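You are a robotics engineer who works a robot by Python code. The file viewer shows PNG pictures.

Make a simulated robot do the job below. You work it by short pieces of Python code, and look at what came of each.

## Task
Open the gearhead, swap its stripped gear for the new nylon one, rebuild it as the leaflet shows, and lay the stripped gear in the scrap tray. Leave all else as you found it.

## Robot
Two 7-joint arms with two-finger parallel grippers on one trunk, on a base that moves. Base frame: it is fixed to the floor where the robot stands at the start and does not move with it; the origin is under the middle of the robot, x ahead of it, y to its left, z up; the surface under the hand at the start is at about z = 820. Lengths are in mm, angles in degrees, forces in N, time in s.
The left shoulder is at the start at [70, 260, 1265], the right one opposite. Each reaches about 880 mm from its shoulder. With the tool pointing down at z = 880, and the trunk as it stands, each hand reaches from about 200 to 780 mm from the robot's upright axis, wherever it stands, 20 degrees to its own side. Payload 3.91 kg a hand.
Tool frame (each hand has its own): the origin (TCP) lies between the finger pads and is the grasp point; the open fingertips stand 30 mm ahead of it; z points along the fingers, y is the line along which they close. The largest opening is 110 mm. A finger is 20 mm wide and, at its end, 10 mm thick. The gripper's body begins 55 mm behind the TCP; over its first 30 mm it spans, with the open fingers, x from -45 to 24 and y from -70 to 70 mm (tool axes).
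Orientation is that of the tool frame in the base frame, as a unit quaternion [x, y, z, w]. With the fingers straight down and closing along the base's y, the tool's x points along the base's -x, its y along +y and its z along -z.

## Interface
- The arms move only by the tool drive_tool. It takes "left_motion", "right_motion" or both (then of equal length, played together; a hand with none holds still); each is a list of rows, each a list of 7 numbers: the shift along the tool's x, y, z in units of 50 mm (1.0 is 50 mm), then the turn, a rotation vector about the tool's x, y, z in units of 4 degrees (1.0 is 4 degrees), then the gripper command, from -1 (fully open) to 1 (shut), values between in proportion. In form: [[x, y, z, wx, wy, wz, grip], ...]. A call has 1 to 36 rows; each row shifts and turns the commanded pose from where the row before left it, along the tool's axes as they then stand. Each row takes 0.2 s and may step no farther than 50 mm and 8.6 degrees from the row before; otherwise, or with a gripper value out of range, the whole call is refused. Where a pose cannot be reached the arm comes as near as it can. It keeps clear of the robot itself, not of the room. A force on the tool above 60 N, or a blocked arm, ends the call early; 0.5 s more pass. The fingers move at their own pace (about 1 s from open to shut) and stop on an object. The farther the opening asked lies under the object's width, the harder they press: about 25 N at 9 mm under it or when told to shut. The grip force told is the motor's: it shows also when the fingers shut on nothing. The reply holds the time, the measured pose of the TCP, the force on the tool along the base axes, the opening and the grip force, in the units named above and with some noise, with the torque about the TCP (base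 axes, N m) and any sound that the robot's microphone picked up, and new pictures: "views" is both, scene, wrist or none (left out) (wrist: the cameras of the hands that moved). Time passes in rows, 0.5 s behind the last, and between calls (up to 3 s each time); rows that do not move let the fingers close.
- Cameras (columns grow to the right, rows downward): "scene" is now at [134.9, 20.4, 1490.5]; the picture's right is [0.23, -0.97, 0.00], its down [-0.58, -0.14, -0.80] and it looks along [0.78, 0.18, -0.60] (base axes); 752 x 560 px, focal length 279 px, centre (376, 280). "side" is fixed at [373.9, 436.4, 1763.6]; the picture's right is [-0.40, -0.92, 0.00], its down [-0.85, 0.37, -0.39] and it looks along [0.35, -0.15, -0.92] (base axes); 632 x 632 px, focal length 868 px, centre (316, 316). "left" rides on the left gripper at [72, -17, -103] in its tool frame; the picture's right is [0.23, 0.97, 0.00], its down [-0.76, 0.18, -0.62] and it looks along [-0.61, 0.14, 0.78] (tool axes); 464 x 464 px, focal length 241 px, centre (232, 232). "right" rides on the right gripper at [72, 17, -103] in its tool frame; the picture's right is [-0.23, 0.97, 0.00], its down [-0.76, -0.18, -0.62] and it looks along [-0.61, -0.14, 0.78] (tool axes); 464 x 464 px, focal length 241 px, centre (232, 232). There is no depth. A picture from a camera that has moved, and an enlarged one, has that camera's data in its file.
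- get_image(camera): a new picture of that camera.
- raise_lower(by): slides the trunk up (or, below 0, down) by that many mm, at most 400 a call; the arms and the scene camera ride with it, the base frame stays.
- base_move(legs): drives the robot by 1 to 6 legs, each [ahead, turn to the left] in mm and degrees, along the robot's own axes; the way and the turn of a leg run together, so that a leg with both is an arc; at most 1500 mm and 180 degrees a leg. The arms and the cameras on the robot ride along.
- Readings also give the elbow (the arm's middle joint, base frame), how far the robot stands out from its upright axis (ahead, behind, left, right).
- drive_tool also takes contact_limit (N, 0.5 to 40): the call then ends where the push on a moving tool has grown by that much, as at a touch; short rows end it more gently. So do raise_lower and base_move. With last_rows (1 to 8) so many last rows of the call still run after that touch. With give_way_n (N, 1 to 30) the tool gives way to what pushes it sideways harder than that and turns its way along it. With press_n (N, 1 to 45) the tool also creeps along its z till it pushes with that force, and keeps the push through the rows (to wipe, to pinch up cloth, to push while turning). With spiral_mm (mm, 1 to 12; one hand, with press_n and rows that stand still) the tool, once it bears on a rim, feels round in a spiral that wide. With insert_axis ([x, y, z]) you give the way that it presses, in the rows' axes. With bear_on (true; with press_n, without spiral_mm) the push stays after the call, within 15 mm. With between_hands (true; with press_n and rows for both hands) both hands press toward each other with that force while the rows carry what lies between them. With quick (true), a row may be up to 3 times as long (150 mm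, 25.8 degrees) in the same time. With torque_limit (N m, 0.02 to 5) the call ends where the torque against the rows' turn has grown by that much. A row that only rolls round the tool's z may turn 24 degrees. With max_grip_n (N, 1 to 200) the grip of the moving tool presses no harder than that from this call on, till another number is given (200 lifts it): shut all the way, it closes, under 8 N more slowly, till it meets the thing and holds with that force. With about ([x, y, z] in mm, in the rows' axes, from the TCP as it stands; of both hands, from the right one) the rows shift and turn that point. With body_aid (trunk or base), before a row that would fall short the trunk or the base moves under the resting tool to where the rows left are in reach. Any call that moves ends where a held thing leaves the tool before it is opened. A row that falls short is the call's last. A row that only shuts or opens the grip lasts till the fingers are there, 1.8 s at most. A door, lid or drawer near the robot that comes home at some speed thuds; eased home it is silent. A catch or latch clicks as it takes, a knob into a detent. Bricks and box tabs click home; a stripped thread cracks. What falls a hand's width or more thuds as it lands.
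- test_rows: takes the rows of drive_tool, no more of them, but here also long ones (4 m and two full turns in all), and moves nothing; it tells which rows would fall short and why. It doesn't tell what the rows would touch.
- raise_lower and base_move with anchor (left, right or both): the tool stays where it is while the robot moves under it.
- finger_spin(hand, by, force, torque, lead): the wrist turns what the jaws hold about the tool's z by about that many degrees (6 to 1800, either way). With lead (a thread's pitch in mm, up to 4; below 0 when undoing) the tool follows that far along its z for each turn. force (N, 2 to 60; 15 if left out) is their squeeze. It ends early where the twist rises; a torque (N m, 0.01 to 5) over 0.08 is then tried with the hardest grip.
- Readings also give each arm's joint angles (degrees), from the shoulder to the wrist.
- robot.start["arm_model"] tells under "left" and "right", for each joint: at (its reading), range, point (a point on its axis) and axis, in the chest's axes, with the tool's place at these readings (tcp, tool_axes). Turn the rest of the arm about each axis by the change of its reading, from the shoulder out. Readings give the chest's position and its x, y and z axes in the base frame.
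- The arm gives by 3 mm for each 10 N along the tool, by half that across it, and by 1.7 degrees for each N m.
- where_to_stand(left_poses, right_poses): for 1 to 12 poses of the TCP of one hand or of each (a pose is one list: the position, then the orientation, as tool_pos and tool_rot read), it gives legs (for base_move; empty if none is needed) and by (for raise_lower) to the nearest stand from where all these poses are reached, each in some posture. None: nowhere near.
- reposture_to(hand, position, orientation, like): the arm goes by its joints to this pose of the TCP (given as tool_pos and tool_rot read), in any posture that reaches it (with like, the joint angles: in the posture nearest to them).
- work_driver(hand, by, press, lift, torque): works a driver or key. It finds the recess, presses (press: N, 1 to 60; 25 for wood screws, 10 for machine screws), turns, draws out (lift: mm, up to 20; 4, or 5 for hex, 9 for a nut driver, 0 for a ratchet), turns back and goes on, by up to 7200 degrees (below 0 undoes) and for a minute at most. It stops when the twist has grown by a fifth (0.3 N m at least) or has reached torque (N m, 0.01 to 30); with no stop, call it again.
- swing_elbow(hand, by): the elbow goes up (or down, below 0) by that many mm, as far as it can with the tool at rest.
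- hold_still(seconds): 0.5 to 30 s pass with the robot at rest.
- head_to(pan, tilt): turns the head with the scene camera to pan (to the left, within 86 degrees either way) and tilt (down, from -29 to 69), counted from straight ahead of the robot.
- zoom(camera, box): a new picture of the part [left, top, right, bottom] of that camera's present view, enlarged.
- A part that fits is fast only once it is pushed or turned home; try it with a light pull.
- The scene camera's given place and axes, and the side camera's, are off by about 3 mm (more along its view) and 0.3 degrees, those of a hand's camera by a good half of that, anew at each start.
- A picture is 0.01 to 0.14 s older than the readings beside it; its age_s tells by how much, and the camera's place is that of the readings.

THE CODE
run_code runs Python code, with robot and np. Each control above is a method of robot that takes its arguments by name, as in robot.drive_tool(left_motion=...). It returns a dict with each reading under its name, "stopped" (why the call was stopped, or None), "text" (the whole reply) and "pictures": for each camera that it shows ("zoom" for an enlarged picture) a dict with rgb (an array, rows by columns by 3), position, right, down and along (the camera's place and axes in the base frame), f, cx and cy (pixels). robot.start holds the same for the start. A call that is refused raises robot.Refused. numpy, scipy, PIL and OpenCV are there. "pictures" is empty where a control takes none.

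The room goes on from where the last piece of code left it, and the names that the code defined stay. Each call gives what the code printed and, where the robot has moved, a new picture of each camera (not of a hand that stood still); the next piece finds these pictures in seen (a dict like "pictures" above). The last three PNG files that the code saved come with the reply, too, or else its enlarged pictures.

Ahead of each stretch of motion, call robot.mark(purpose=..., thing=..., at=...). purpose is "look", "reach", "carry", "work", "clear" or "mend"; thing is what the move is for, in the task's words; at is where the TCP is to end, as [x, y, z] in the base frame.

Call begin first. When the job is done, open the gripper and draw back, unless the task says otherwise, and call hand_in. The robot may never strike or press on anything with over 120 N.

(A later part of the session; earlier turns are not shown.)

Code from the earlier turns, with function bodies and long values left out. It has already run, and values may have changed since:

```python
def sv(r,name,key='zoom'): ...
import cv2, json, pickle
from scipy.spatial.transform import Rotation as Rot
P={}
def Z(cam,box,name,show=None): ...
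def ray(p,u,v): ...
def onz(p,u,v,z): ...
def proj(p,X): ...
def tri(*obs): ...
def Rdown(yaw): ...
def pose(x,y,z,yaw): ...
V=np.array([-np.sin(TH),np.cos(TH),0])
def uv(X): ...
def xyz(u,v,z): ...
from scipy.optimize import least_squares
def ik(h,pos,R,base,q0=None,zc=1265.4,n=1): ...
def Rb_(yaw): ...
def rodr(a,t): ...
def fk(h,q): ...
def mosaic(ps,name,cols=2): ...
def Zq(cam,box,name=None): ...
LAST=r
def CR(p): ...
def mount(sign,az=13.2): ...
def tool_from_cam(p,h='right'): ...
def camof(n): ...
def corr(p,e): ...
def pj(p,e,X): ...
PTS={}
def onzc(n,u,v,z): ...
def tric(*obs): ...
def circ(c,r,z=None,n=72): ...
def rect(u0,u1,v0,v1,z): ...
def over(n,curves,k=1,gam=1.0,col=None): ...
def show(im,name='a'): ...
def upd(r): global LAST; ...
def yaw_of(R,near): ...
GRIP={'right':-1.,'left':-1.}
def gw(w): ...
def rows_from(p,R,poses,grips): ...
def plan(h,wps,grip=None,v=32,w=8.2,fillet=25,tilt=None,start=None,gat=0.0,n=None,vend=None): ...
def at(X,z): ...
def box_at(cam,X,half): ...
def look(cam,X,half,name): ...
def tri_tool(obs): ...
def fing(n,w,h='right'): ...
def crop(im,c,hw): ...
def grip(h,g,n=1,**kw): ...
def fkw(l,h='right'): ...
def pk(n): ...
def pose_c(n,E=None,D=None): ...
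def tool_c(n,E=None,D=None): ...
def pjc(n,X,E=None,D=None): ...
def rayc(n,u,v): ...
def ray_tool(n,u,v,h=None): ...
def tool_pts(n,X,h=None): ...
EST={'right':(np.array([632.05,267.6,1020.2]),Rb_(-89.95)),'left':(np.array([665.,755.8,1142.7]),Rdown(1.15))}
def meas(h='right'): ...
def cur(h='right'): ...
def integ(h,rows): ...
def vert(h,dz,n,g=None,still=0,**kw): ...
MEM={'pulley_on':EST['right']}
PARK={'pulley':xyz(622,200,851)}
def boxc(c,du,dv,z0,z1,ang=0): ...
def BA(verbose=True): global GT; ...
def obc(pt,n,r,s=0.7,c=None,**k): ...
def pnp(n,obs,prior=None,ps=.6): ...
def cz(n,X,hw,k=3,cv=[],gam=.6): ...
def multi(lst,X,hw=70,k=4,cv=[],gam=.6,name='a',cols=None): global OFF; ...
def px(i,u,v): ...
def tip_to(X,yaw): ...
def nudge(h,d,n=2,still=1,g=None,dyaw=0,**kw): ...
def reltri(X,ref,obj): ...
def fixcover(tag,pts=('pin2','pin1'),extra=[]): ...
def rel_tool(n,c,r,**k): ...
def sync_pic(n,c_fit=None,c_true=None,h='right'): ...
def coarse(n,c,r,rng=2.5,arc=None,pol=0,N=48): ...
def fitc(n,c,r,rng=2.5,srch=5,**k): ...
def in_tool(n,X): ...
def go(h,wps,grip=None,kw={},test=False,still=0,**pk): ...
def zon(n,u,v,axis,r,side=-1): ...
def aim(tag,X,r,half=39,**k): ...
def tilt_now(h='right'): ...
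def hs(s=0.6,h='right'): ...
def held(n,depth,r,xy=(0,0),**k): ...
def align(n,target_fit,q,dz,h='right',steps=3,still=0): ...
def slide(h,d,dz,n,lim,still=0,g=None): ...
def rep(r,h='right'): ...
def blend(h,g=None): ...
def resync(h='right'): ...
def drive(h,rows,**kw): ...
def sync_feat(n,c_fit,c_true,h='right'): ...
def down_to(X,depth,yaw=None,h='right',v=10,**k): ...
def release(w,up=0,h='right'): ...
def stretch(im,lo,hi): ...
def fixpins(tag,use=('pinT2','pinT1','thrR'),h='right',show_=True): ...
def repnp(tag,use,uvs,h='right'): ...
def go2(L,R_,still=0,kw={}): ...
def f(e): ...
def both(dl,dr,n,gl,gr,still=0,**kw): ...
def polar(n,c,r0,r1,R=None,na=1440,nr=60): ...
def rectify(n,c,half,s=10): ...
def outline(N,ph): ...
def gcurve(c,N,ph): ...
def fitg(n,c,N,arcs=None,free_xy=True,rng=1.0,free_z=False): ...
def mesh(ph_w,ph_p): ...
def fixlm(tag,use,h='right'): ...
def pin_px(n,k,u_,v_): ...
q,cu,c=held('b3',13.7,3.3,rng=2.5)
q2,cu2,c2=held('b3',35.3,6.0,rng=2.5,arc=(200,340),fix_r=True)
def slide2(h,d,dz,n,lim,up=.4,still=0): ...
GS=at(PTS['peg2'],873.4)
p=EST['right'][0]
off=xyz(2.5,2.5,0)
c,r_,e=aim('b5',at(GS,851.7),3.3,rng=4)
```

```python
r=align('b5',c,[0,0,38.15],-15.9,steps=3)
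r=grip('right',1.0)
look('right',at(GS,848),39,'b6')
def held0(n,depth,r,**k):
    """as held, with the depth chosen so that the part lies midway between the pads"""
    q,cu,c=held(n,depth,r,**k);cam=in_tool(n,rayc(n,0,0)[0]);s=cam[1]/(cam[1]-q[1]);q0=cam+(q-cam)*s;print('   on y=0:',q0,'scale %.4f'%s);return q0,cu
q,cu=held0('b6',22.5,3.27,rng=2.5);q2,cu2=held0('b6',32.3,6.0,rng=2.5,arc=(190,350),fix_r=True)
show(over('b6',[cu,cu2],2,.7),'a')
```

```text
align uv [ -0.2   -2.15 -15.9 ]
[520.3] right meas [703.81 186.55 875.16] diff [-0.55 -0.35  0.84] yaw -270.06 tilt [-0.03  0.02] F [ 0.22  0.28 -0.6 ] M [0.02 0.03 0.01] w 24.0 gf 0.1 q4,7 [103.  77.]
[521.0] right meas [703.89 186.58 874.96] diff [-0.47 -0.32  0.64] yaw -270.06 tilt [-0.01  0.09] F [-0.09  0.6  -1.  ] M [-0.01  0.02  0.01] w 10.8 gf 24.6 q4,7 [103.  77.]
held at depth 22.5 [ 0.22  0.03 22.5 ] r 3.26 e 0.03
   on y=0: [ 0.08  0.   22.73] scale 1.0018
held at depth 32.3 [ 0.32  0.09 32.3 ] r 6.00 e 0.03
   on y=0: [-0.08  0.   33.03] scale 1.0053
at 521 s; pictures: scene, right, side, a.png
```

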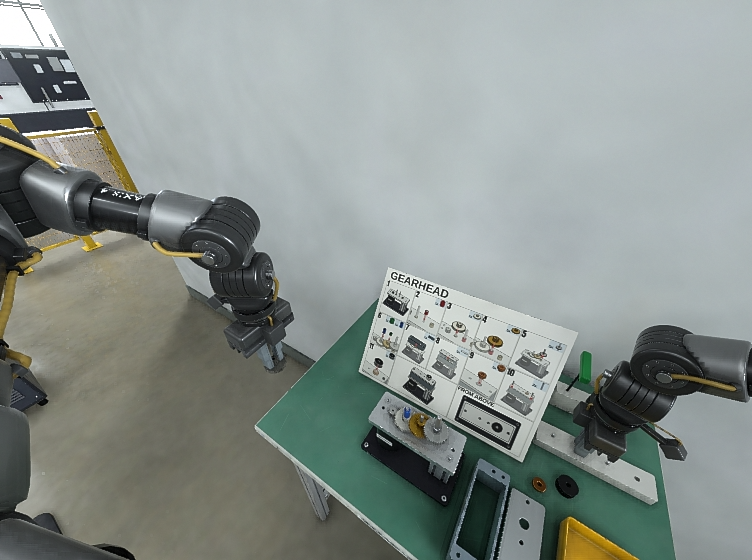

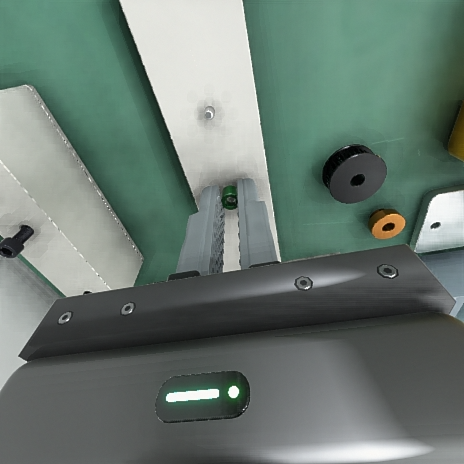

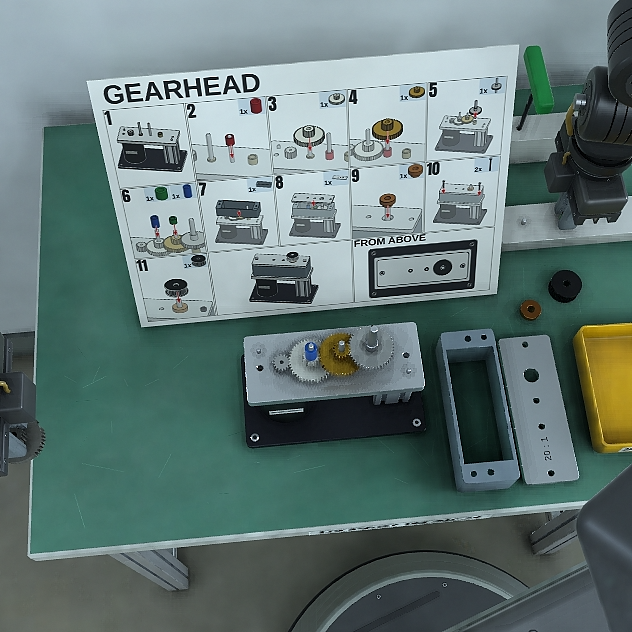

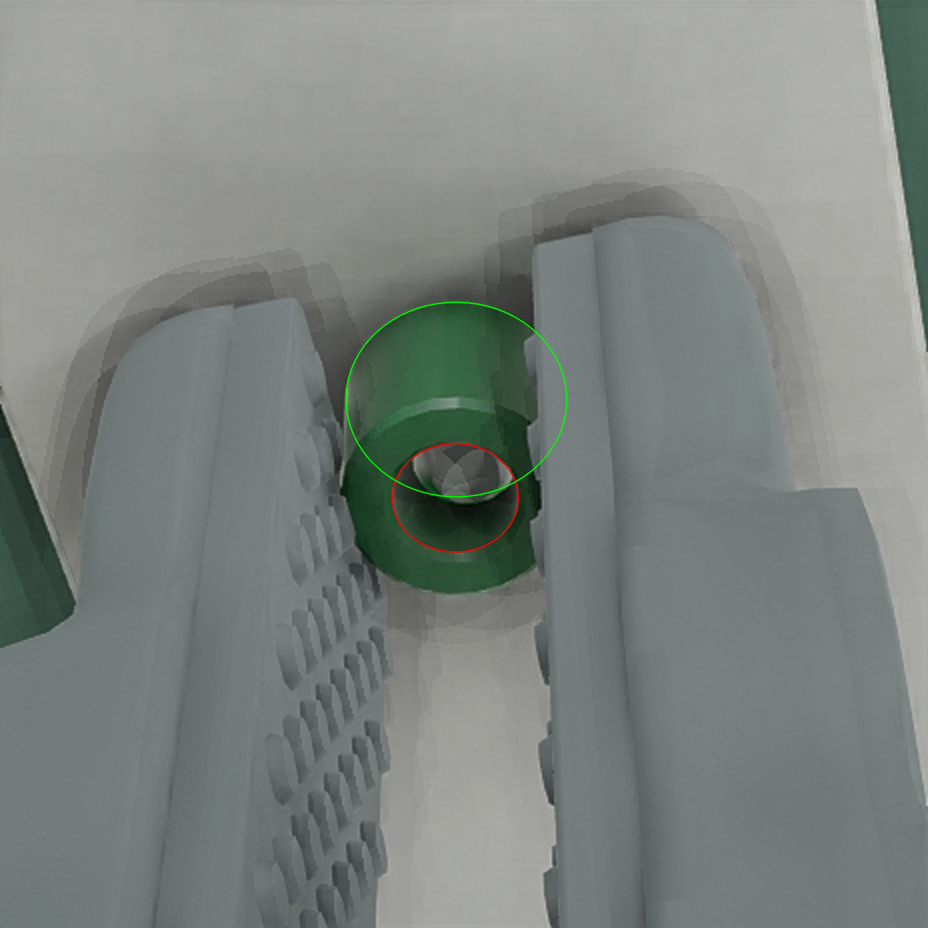

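```python
QB=np.array([0,0,33.4])
tgt=xyz(516.5,478.2,1018.3)
robot.mark(purpose='carry',thing='green spacer',at=list(map(float,at(PTS['pinT2'],1018))))
p=EST['right'][0]
r=go('right',[(at(p,925),-270),(xyz(620,260,1025),-270),(xyz(522,410,1060),-270),(at(tgt,1058),-270),(tgt,-270)],fillet=[25,60,30,16],still=3)
t,R=fixlm('b7',('thrR',))
look('right',at(PTS['pinT2'],975),39,'b8');show(over('b8',[circ(PTS['pinT2'],2),circ(tool_pts('b8',QB)[0],6)],2,.8),'a')
X=at(PTS['pinT2'],961.6);c,ph,s=fitg('b8',X,16,rng=1,arcs=[(150,390)]);print(uv(c-X),ph)
B=t+R@QB;d=PTS['pinT2']-B;print(uv(B),uv(d))
```

```text
[525.1] right meas [ 515.94  478.08 1019.12] diff [-0.11 -0.02  0.16] yaw -270.06 tilt [-0.04  0.08] F [-0.32  0.   -0.5 ] M [-0.01  0.02  0.02] w 10.7 gf 25.3 q4,7 [112. 132.]
  thrR [-0.24 -0.62  0.  ] e 0.02
pnp d [ 0.3   0.45  0.56  0.01 -0.02  0.  ] res [-0.1  0.1] tool uv [ 516.16  478.16 1019.03]
[-0.23 -0.84  0.  ] 21.346356458125317
[516.11 478.11 985.63] [ 2.48  1.53 -7.37]
at 525 s; pictures: scene, right, side, c.png, a.png
```

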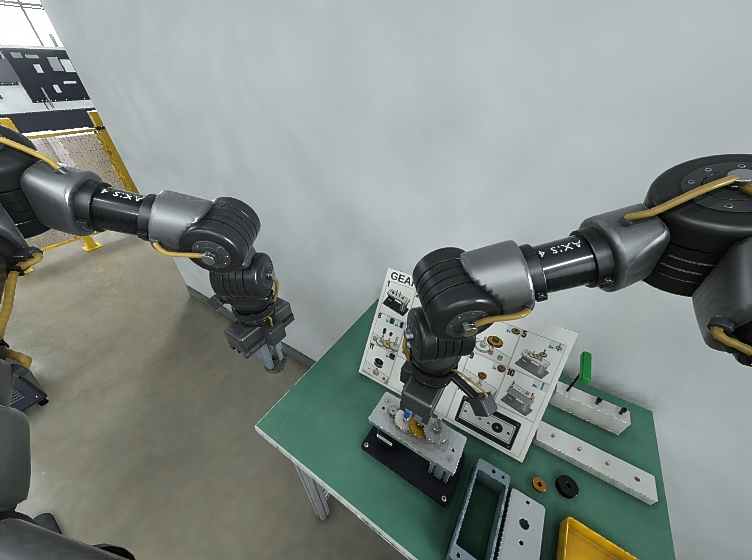

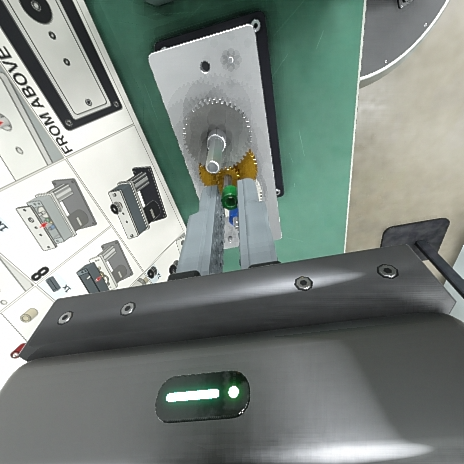

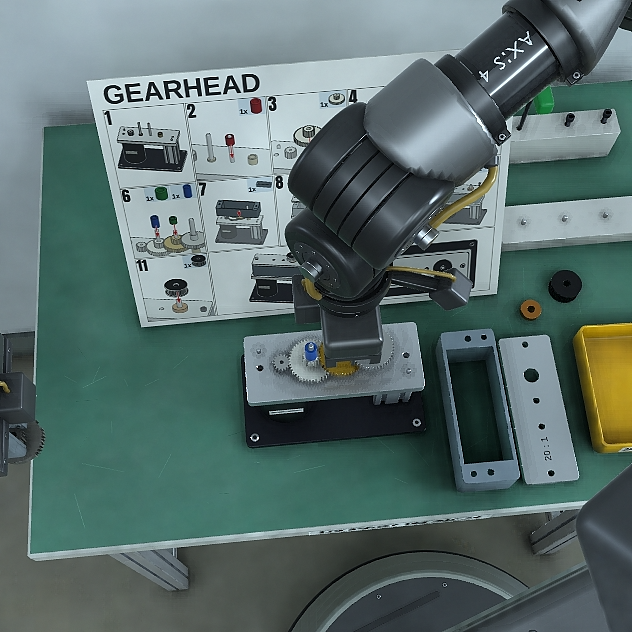

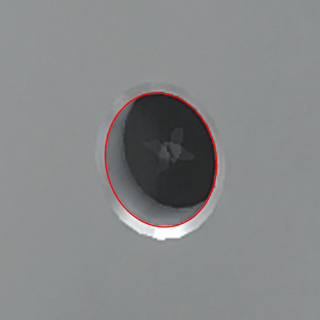

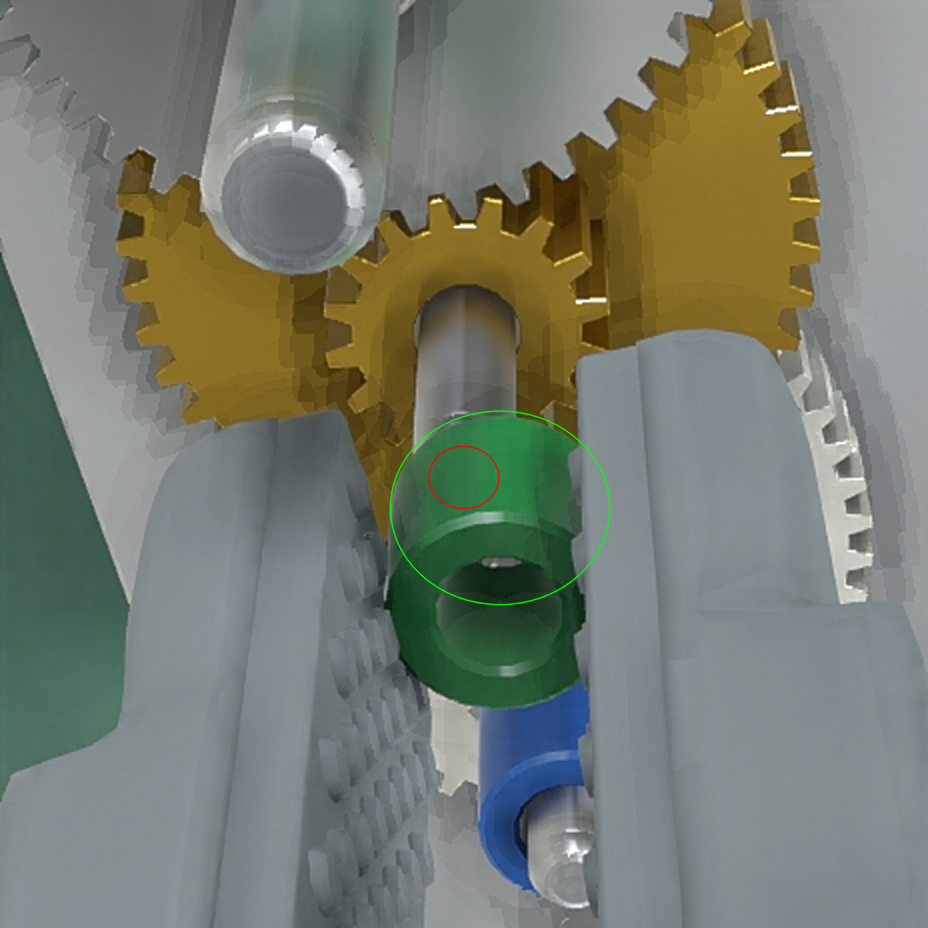

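```python
def fixg(tag,extra=[]):
    n1=tag+'thrR';look('right',PTS['thrR'],39,n1);X=PTS['thrR']-[0,0,.6];c,r_,e=fitc(n1,X,3.15,pol=1,fix_r=True,rng=3);ob=[(X,n1,*pjc(n1,c))]
    n2=tag+'p';look('right',at(PTS['pinT2'],975),39,n2);X=xyz(518.4,479.3,961.6);c,ph,s=fitg(n2,X,16,rng=2,arcs=[(150,390)]);ob.append((X,n2,*pjc(n2,c)))
    t,R=pnp(n1,ob+extra,prior=(EST['right'][0]+np.array(LAST['right_tool_pos']))/2);EST['right']=(t,EST['right'][1])
    show(over(n2,[circ(PTS['pinT2'],2),circ(tool_pts(n2,QB)[0],6),circ(PTS['pinT1'],2),circ(PTS['shaft'],2.9),gcurve(X,16,ph)],2,.8),'a')
    B=t+R@QB;d=PTS['pinT2']-B;print(uv(B),uv(d));return B,d
B,d=fixg('b7')
robot.mark(purpose='carry',thing='green spacer onto pin 2',at=list(map(float,at(PTS['pinT2'],995))))
r=nudge('right',at(d,d[2]+2),n=3,still=2)
B,d=fixg('b9')
```

```text
pnp d [ 0.24  0.52  1.41  0.   -0.01  0.  ] res [-0.2 -0.5  0.2  0.8] tool uv [ 516.09  478.18 1019.87]
[516.04 478.13 986.47] [ 2.56  1.52 -8.21]
[526.2] right meas [ 518.7   479.62 1012.38] diff [ 0.05 -0.08 -1.28] yaw -270.09 tilt [0.02 0.13] F [0.41 0.03 0.2 ] M [-0.02 -0.02  0.01] w 10.7 gf 25.3 q4,7 [112. 132.]
pnp d [ 0.13  0.17 -0.11  0.   -0.01  0.01] res [-0.1 -0.   0.1  0.2] tool uv [ 518.95  480.02 1013.16]
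[518.9  480.02 979.76] [-0.3  -0.37 -1.5 ]
at 526 s; pictures: scene, right, side, a.png
```

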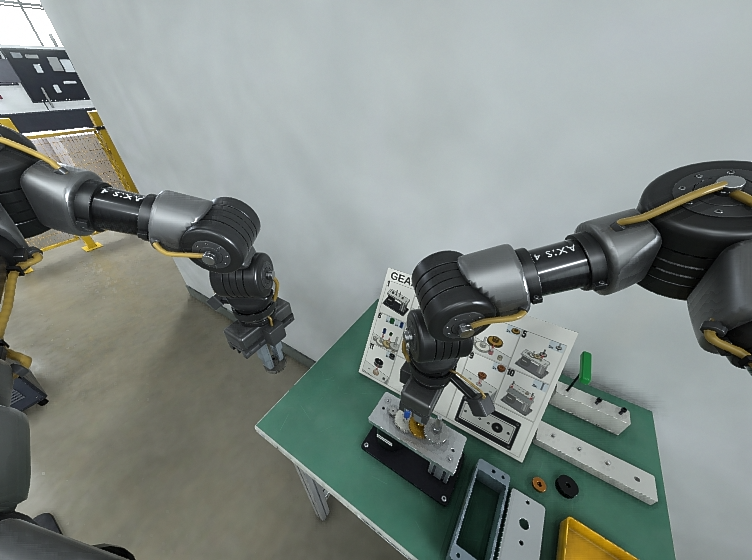

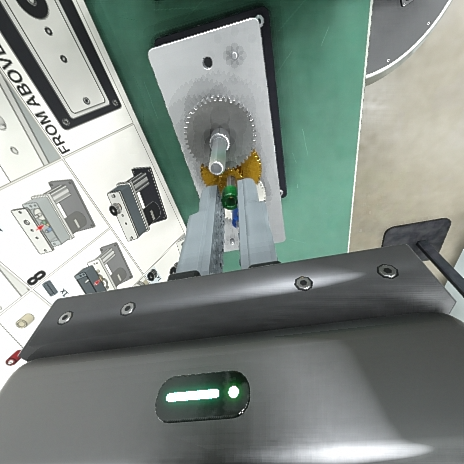

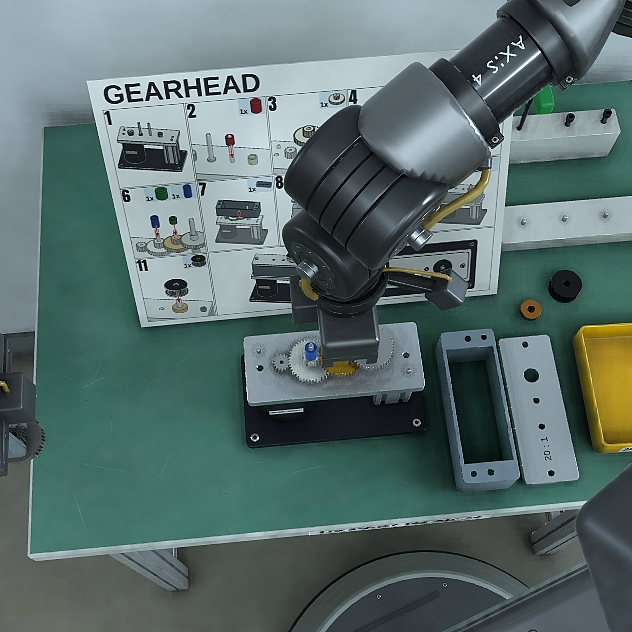

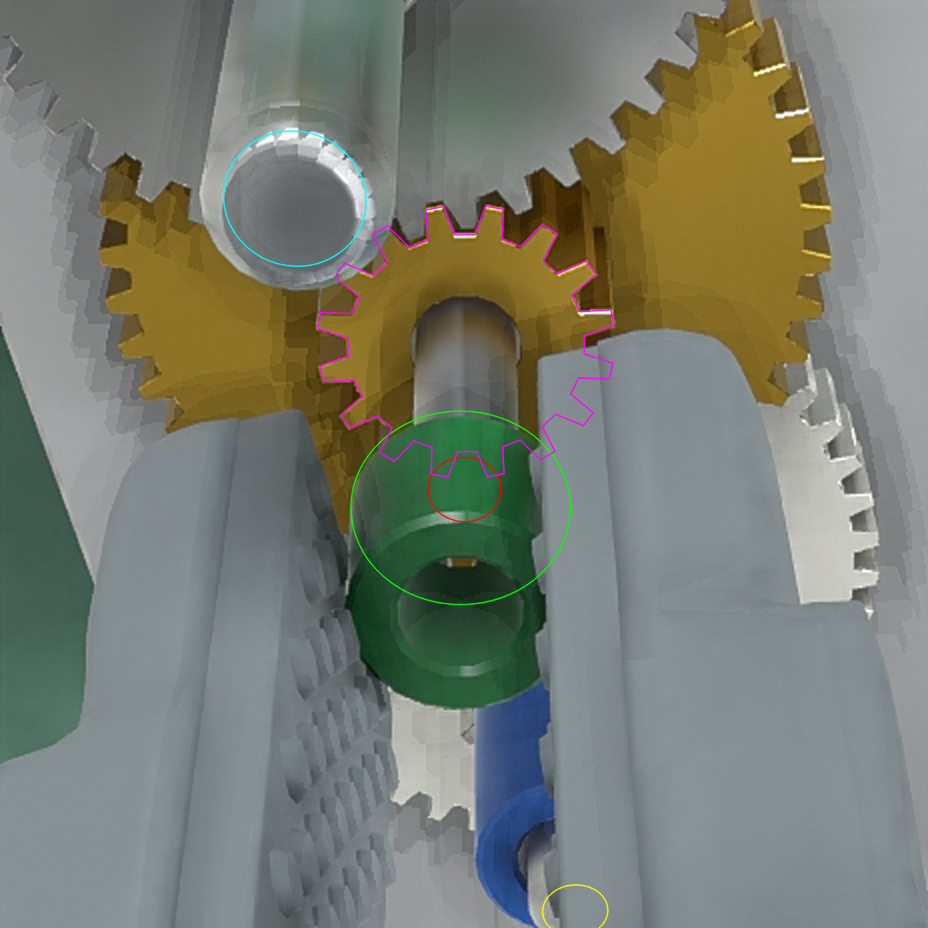

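```python
r=slide('right',xyz(-.35,-.45,0),-20.5,9,6)
```

```text
[529.0] right meas [518.73 479.96 994.72] diff [0. 0. 0.] yaw -270.08 tilt [-0.04 -0.03] F [-0.26 -0.5   1.7 ] M [ 0.02 -0.02  0.02] w 10.7 gf 25.0 q4,7 [111. 131.]
   >> stopped in row 9 (right hand): the force on the tool changed by as much as was asked; the  []
at 529 s; pictures: scene, right, side
```

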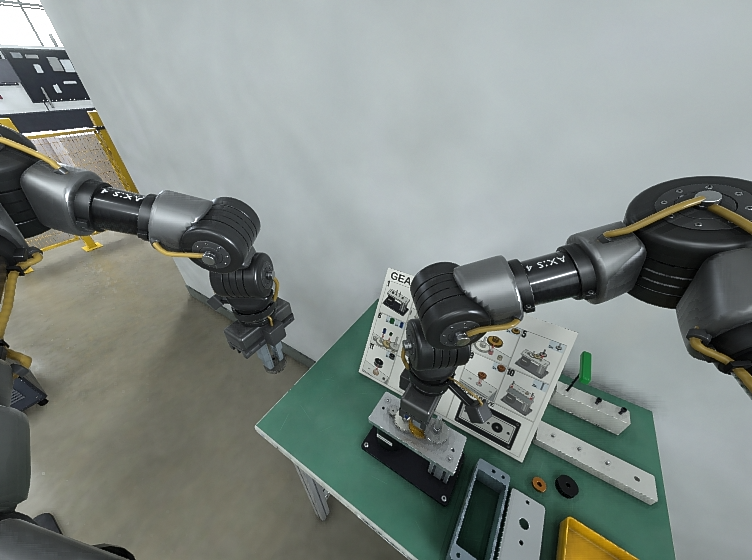

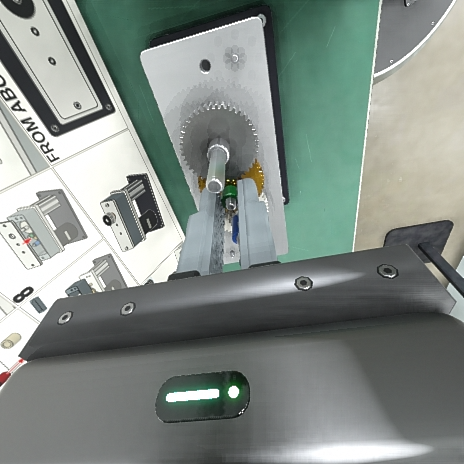

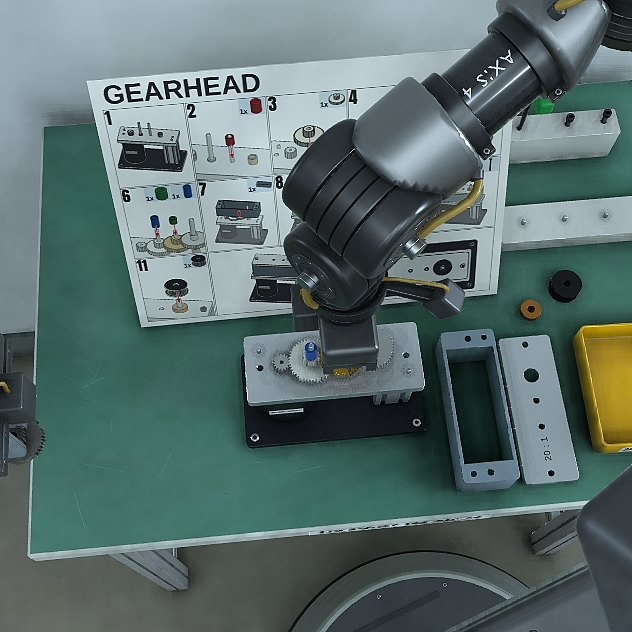

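```python
robot.mark(purpose='clear',thing='green spacer',at=list(map(float,at(PTS['pinT2'],1055))))
release(24)
HP=xyz(479,333,874.5)
robot.mark(purpose='reach',thing='housing',at=list(map(float,HP)))
p=EST['right'][0]
wps=[(at(p,1060),-270),(xyz(515,400,1062),-235),(xyz(500,338,1010),-190),(xyz(480.5,334,955),-180),(xyz(480,334,908),-180)]
go('right',wps,grip=gw(76),gat=.3,fillet=[16,30,30,20],test=True)
r=go('right',wps,grip=gw(76),gat=.3,fillet=[16,30,30,20],still=3)
look('side',at(PTS['pinT2'],955)+V*5,80,'c1');show(over('c1',[],2,.9),'a')
print(PARK);print(MEM.keys())
```

```text
[529.7] right meas [520.18 478.79 994.94] diff [ 1.46 -1.17  0.21] yaw -270.09 tilt [-0.09  0.06] F [ 0.73  0.34 -0.4 ] M [ 0.02  0.02 -0.04] w 23.8 gf 0.0 q4,7 [111. 131.]
17 every row is in reach
[534.0] right meas [480.48 333.45 908.08] diff [ 0.1  -0.11  0.02] yaw -179.97 tilt [-0.07  0.21] F [ 0.19  0.06 -0.3 ] M [ 0.01 -0.02  0.01] w 75.5 gf 0.2 q4,7 [134.  49.]
{'pulley': array([653.36,  -1.31, 851.  ]), 'bush': array([638.68,  50.74, 857.  ]), 'cover': array([534.23,  98.22, 851.  ]), 'housing': array([557.33, 169.58, 880.  ]), 'brass': array([637.71, -56.16, 861.  ])}
dict_keys(['pulley_on', 'pulley_park', 'key', 'key_meas', 'key2', 'scrR_out', 'scrR_park', 'scrL_park', 'bush_on', 'bush_park', 'cover_on', 'cover_park', 'housing_on', 'housing_on_meas', 'housing_park', 'housing_park2', 'blue_on', 'blue_park', 'green_on', 'green_park', 'out_on', 'out_park', 'brass_on', 'brass_park', 'new_pick'])
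at 534 s; pictures: scene, right, side, a.png
```

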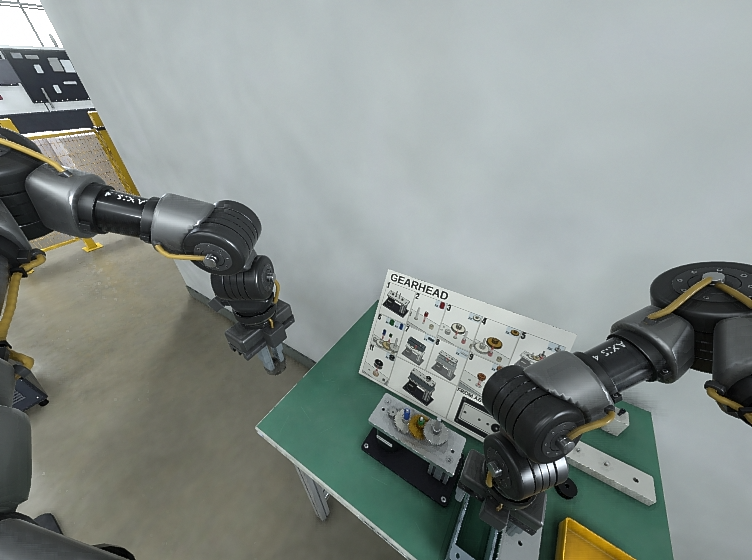

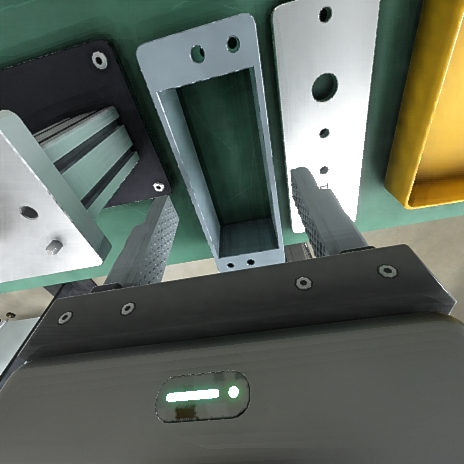

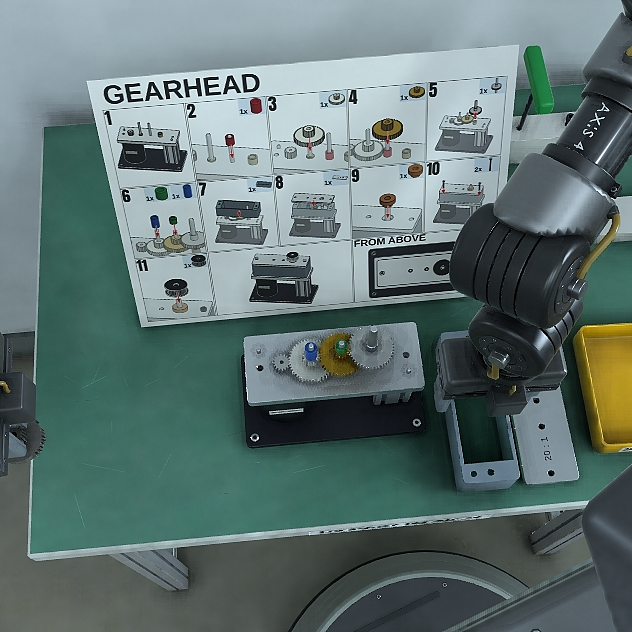

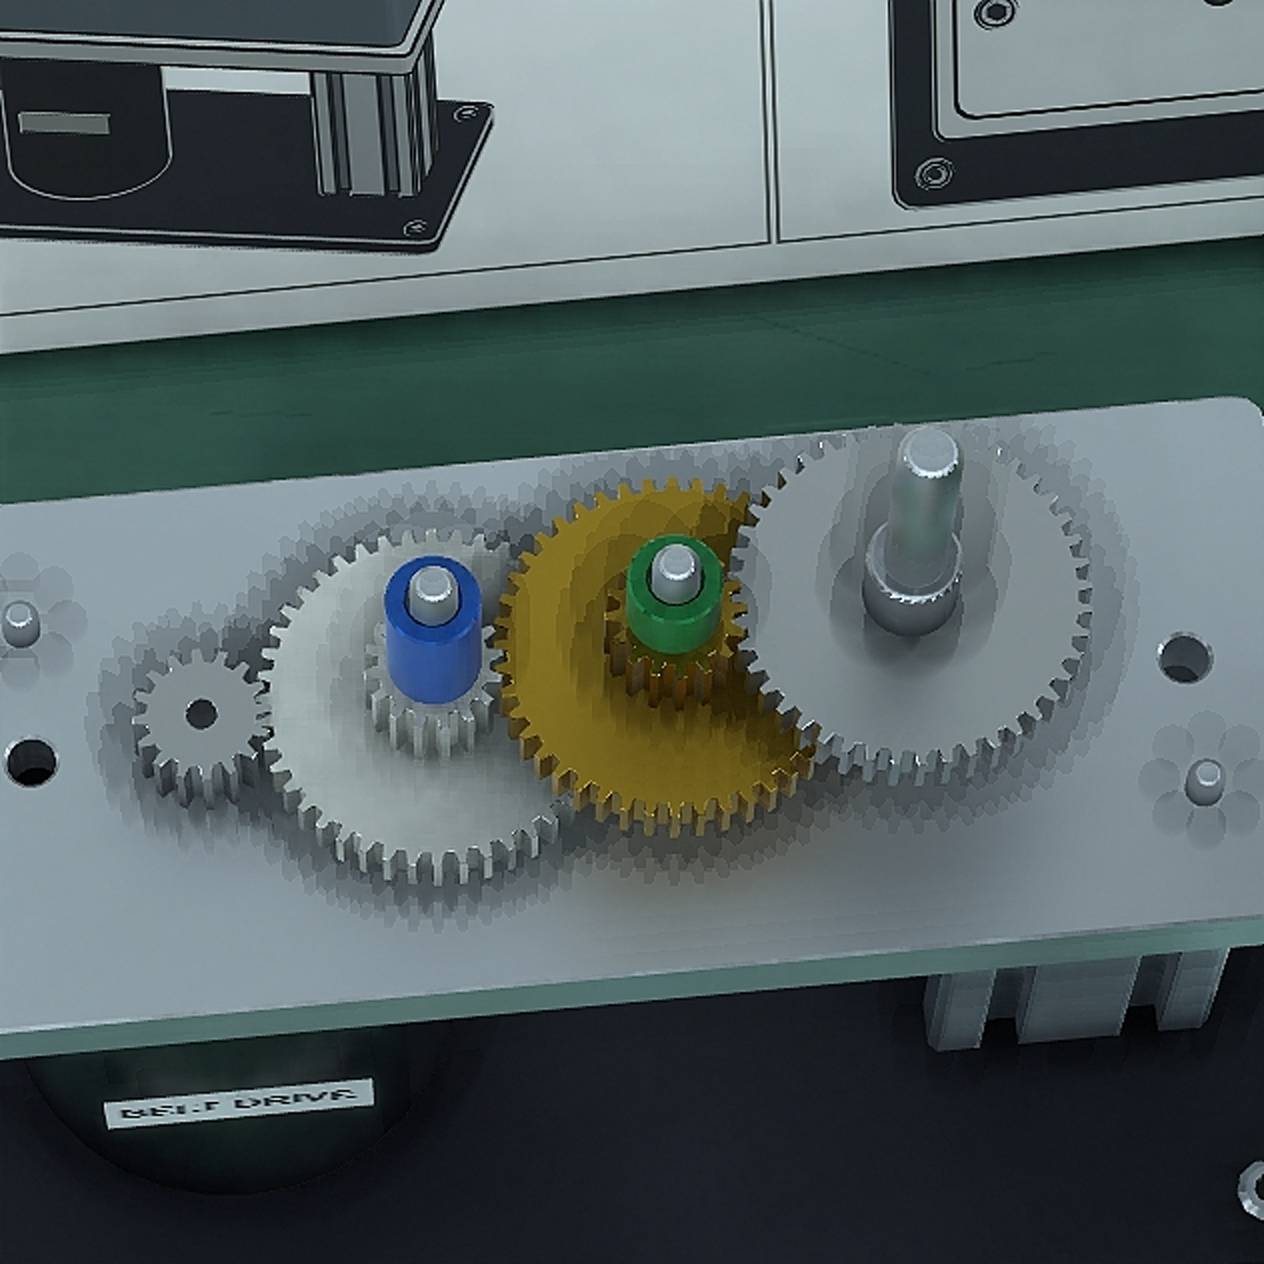

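```python
HH={'sR':(75,0),'dR':(75,18),'sL':(-75,0),'dL':(-75,-18)}
def holes(tag,C,yaw,keys,show_=True,rr={'s':3.3,'d':2.8},rng=3):
    R=Rb_(yaw);out={};ims=[]
    for k in keys:
        X=C+R.apply([*HH[k],0]);n=tag+k;look('right',X,39,n);c,r_,e=fitc(n,X,rr[k[0]],pol=1,rng=rng)
        out[k]=c;print(k,uv(c),'r %.2f e %.2f'%(r_,e),'tool',in_tool(n,c));ims.append(cz(n,c,80,2,[circ(c,r_)],gam=.8)[0])
    if show_: mosaic(ims,'c.png',len(ims))
    return out
o=holes('c2',at(HP,866.1),-180,['sR','dR','sL','dL'])
```

```text
sR [554.92 332.44 866.1 ] r 3.34 e 0.00 tool [74.22  0.41 42.36]
dR [554.86 314.51 866.1 ] r 2.93 e 0.02 tool [74.15 18.33 42.4 ]
sL [405.59 332.54 866.1 ] r 3.31 e 0.01 tool [-75.1    0.16  42.77]
dL [405.58 350.49 866.1 ] r 2.89 e 0.03 tool [-75.1  -17.79  42.73]
at 534 s; pictures: c.png
```

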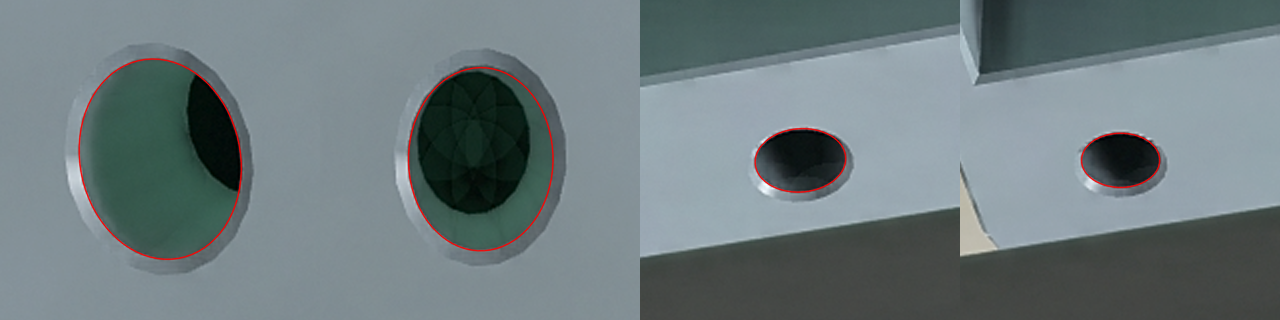

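```python
t,R=tool_c('c2sR');d=R@np.array([-.78,.2,0]);r=nudge('right',at(d,-34),n=5,still=0)
r=grip('right',1.0)
def fit_housing(tag,C,yaw,keys=('sR','dR','sL','dL')):
    o=holes(tag,C,yaw,keys);n=tag+keys[0]
    obs=[(k,tag+k,pjc(tag+k,o[k])) for k in keys]
    def f(x):
        Rr=Rot.from_rotvec(x[3:]);r=[]
        for k,m,q in obs: r+=list(pjc(m,tool_pts(m,x[:3]+Rr.apply([*HH[k],0]))[0])-q)
        return r+list(np.degrees(x[3:5])/.15)
    s=least_squares(f,np.r_[0,0,9,0,0,0.]);print('housing in tool',s.x[:3],np.degrees(s.x[3:]),s.fun.round(1));return s.x
xh=fit_housing('c3',xyz(480,332.5,865.5),-180,keys=('sR','dR'))
show(robot.get_image(camera='right')['pictures']['right']['rgb'],'a')
```

```text
[535.3] right meas [478.62 333.45 873.64] diff [-0.99  0.09 -0.43] yaw -179.86 tilt [-0.15  0.19] F [-0.03  0.73 -0.4 ] M [0.03 0.02 0.  ] w 75.5 gf 0.1 q4,7 [130.  45.]
[536.4] right meas [479.03 334.19 873.51] diff [-0.58  0.83 -0.55] yaw -179.74 tilt [-0.1   0.24] F [-0.58 -1.13  0.  ] M [ 0.04 -0.2  -0.12] w 59.9 gf 24.5 q4,7 [130.  45.]
sR [554.44 334.1  865.5 ] r 3.34 e 0.01 tool [74.32  0.49  7.66]
dR [554.42 316.21 865.5 ] r 2.93 e 0.01 tool [74.21 18.38  7.7 ]
housing in tool [-0.69 -0.05  8.36] [0.   0.   0.33] [-0. -0. -0. -0.  0.  0.]
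at 536 s; pictures: scene, right, side, c.png, a.png
```

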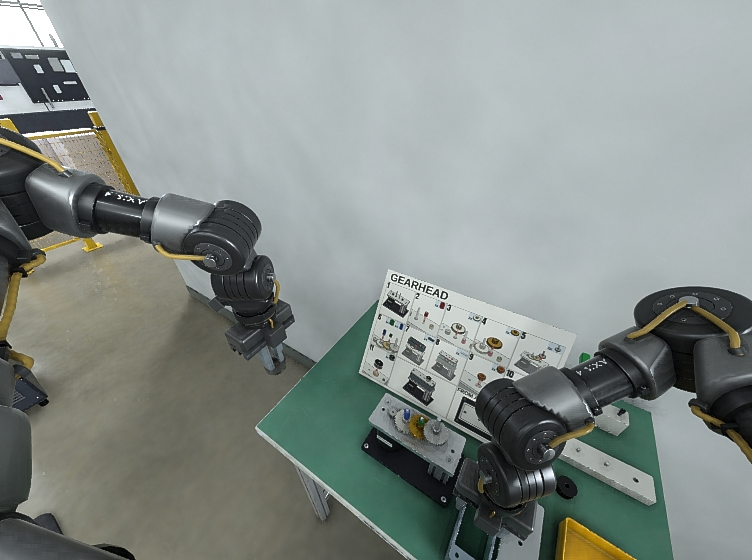

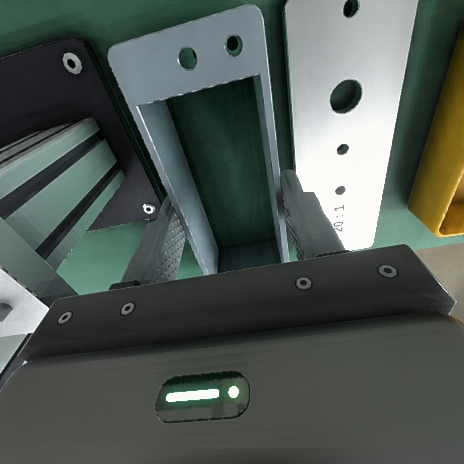

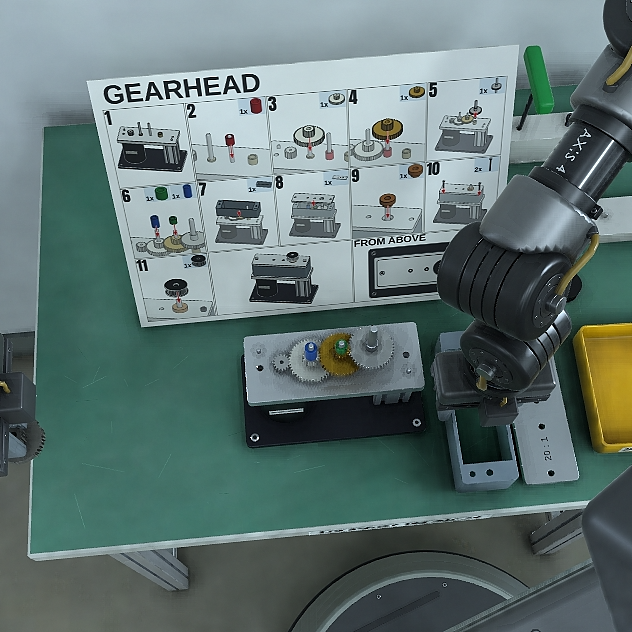

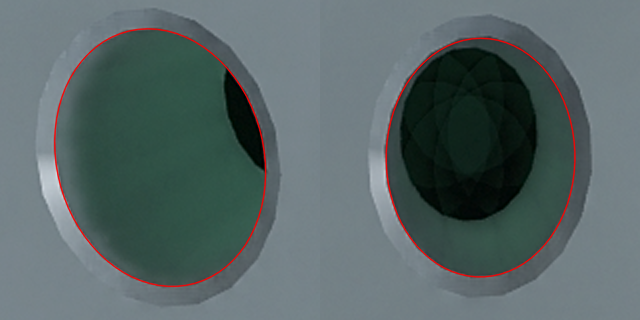

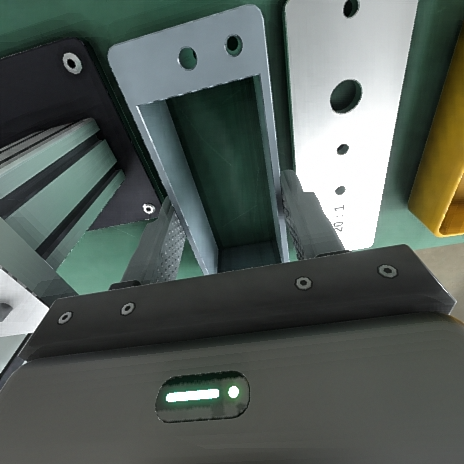

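```python
CC=xyz(518.4,487.05,0)
yawH=-270+0.33
robot.mark(purpose='carry',thing='housing',at=list(map(float,at(CC,1026))))
p=EST['right'][0]
wps=[(at(p,965),-179.8),(xyz(510,340,1074),-186),(at(CC,1082)-V*8,-266),(at(CC,1060),yawH),(at(CC,1026),yawH)]
go('right',wps,fillet=[25,30,12,10],v=28,w=7,test=True)
r=go('right',wps,fillet=[25,30,12,10],v=28,w=7,still=3)
```

```text
23 every row is in reach
[541.8] right meas [ 518.35  487.38 1025.76] diff [-0.01  0.07 -0.05] yaw -269.71 tilt [-0.2  0.1] F [-0.26 -0.82 -3.8 ] M [0.   0.   0.02] w 59.9 gf 25.3 q4,7 [110. 131.]
at 542 s; pictures: scene, right, side
```

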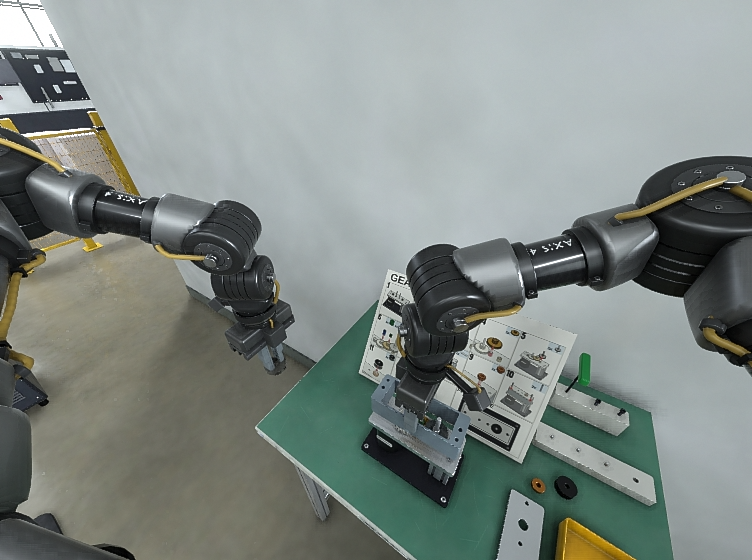

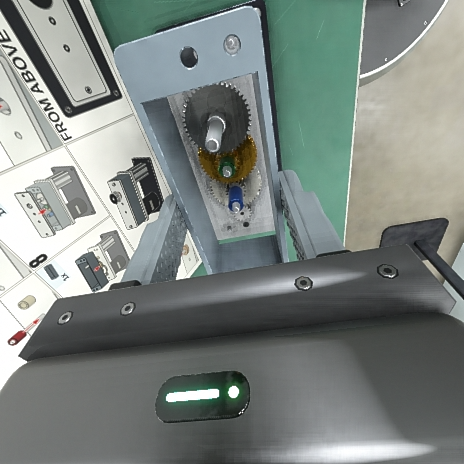

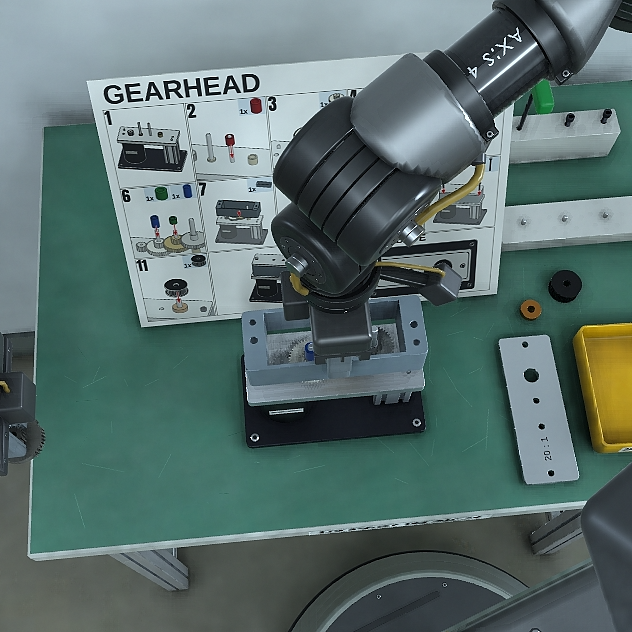

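```python
xh=fit_housing('c4',at(CC,1017.4),-269.7,keys=('sR','dR'))
look('right',PTS['dowR'],39,'c4dowR');look('right',PTS['dowL'],39,'c4dowL');look('right',PTS['pinT1'],39,'c4pinT1');look('right',PTS['pinT2'],39,'c4pinT2')
mosaic([cz('c4'+k,PTS[k],60,3,[PTS[k]],gam=.8)[0] for k in('dowR','dowL','pinT1','pinT2')],'a.png',4)
def side_holes(tag,z,keys=('sR','dR','sL','dL'),cam='side'):
    out={};ims=[]
    for k in keys:
        X=at(CC,z)+Rb_(-270).apply([*HH[k],0]);n=tag+k[1]
        if k[0]=='s' or n not in P: look(cam,X,53 if cam=='side' else 47,n)
        c,r_,e=fitc(n,X,{'s':3.3,'d':2.9}[k[0]],pol=1,rng=3,fix_r=True);out[k]=c;print(k,uv(c-X),'e %.2f'%e);ims.append(cz(n,c,40,4,[circ(c,r_)],gam=.8)[0])
    mosaic(ims,'b.png',len(ims));return out
o=side_holes('c4s',1017.4)
```

```text
sR [ 517.7  411.6 1017.4] r 3.38 e 0.05 tool [74.61  1.05  8.81]
dR [ 500.79  411.7  1017.4 ] r 2.84 e 0.03 tool [74.41 17.97  8.81]
housing in tool [-0.49 -0.88 16.09] [ 0.   -0.    0.65] [ 0.  0.  0. -0.  0. -0.]
sR [-2.85  1.64  0.  ] e 0.04
dR [-2.74  1.51  0.  ] e 0.05
sL [-4.43  0.35  0.  ] e 0.04
dL [-2.78  0.51  0.  ] e 0.24
at 542 s; pictures: c.png, a.png, b.png
```

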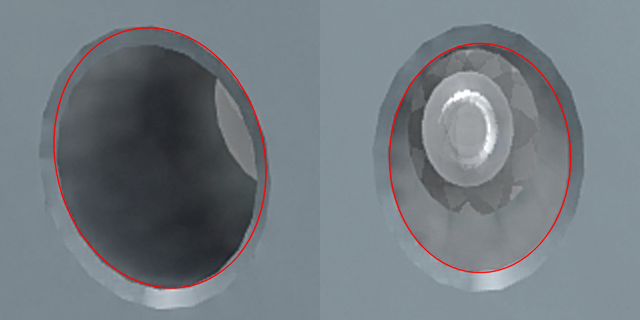

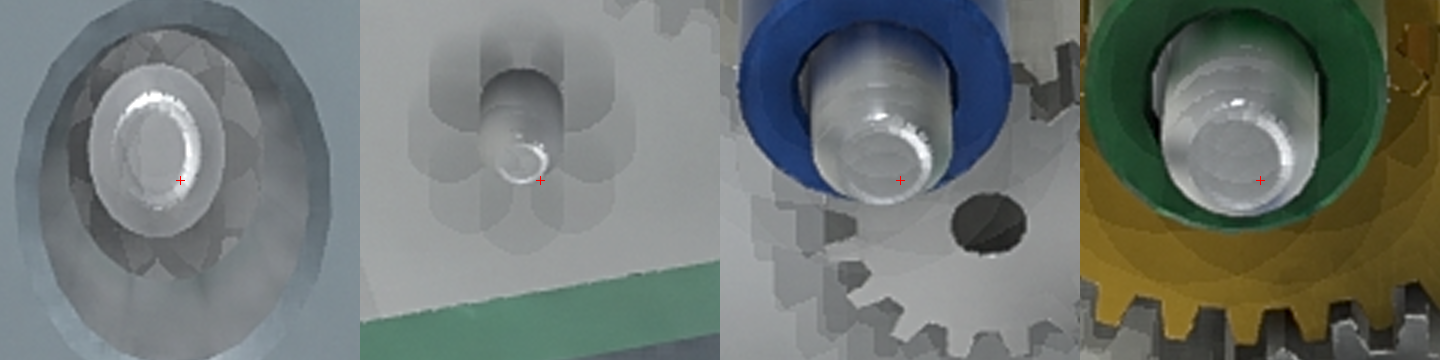

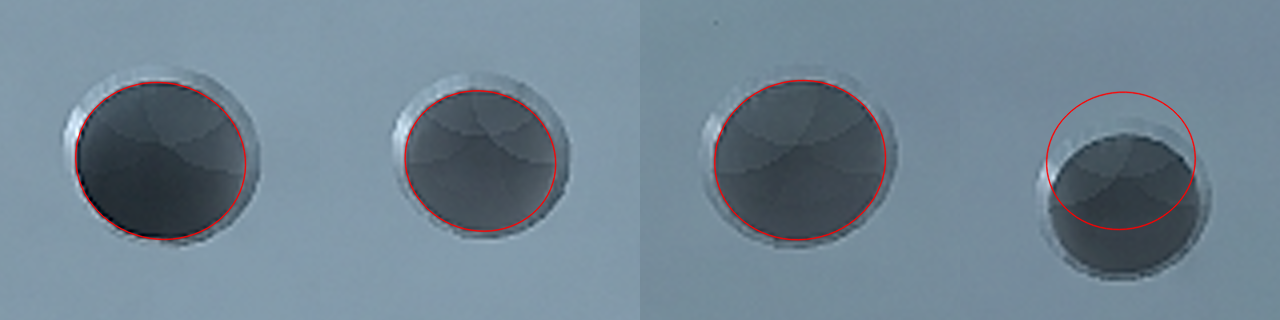

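```python
t,R=repnp('c4',('dowR','dowL','pinT1','pinT2'),[(155,150),(162,162),(165,162),(160,160)])
def hfit(tag,C,yaw=-270,cams=('side','scene'),hand=True,keys=('sR','dR','sL','dL')):
    """whole pose of the housing; C: guess of the centre of its holes' edges"""
    x=np.r_[C,0,0,0.];R0=Rb_(yaw);pts=lambda x,k: x[:3]+(Rot.from_rotvec(x[3:])*R0).apply([*HH[k],0])
    views=[]
    for cam in cams:
        for e in 'RL':
            n=tag+cam+e;look(cam,pts(x,'s'+e),53 if cam=='side' else 47,n);views+=[(n,k) for k in keys if k[1]==e]
    if hand:
        for k in('sR','dR'):
            n=tag+'h'+k;look('right',pts(x,k),39,n);views.append((n,k))
    for it in range(2):
        obs=[];ims=[]
        for n,k in views:
            c,r_,e=fitc(n,pts(x,k),{'s':3.3,'d':2.9}[k[0]],pol=1,rng=2.5 if it==0 else .5,fix_r=True);obs.append((n,k,pjc(n,c),e))
        def f(x): return np.concatenate([(pjc(n,pts(x,k))-q)/(1 if e<.12 else 8)/(2 if camof(n)=='right' else 1) for n,k,q,e in obs])
        s=least_squares(f,x,loss='soft_l1',f_scale=1,x_scale=[1,1,1,.01,.01,.01]);x=s.x
    print('centre',uv(x[:3]),'rot uv',uv(np.degrees(x[3:])),'res',s.fun.round(1),[round(o[3],2) for o in obs])
    mosaic([cv2.resize(cz(n,pts(x,k),75 if camof(n)=='right' else 35,3,[circ(pts(x,k),{'s':3.3,'d':2.9}[k[0]])],gam=.8)[0],(210,210)) for n,k in views],'b.png',5)
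    return x,R0
x,R0=hfit('c5',xyz(517.5,487.5,1011))
print('tool',uv(t))
```

```text
pnp d [-0.19  0.76  0.12  0.12  0.03 -0.  ] res [ 0.6 -0.   1.5  1.5 -1.3 -0.3 -0.3 -0.5] tool uv [ 517.82  487.11 1026.05]
centre [ 517.75  487.72 1009.99] rot uv [-0.47 -0.29  0.45] res [-0.6 -0.5 -0.4 -0.6  0.4 -0.3  0.2 -0.3 -0.8  0.  -0.5  0.1 -0.4  0.3 -0.5  0.1  0.3 -0.5  0.  -0.5] [0.04, 0.04, 0.04, 0.04, 0.05, 0.05, 0.05, 0.03, 0.03, 0.05]
tool [ 517.82  487.11 1026.05]
at 542 s; pictures: b.png
```

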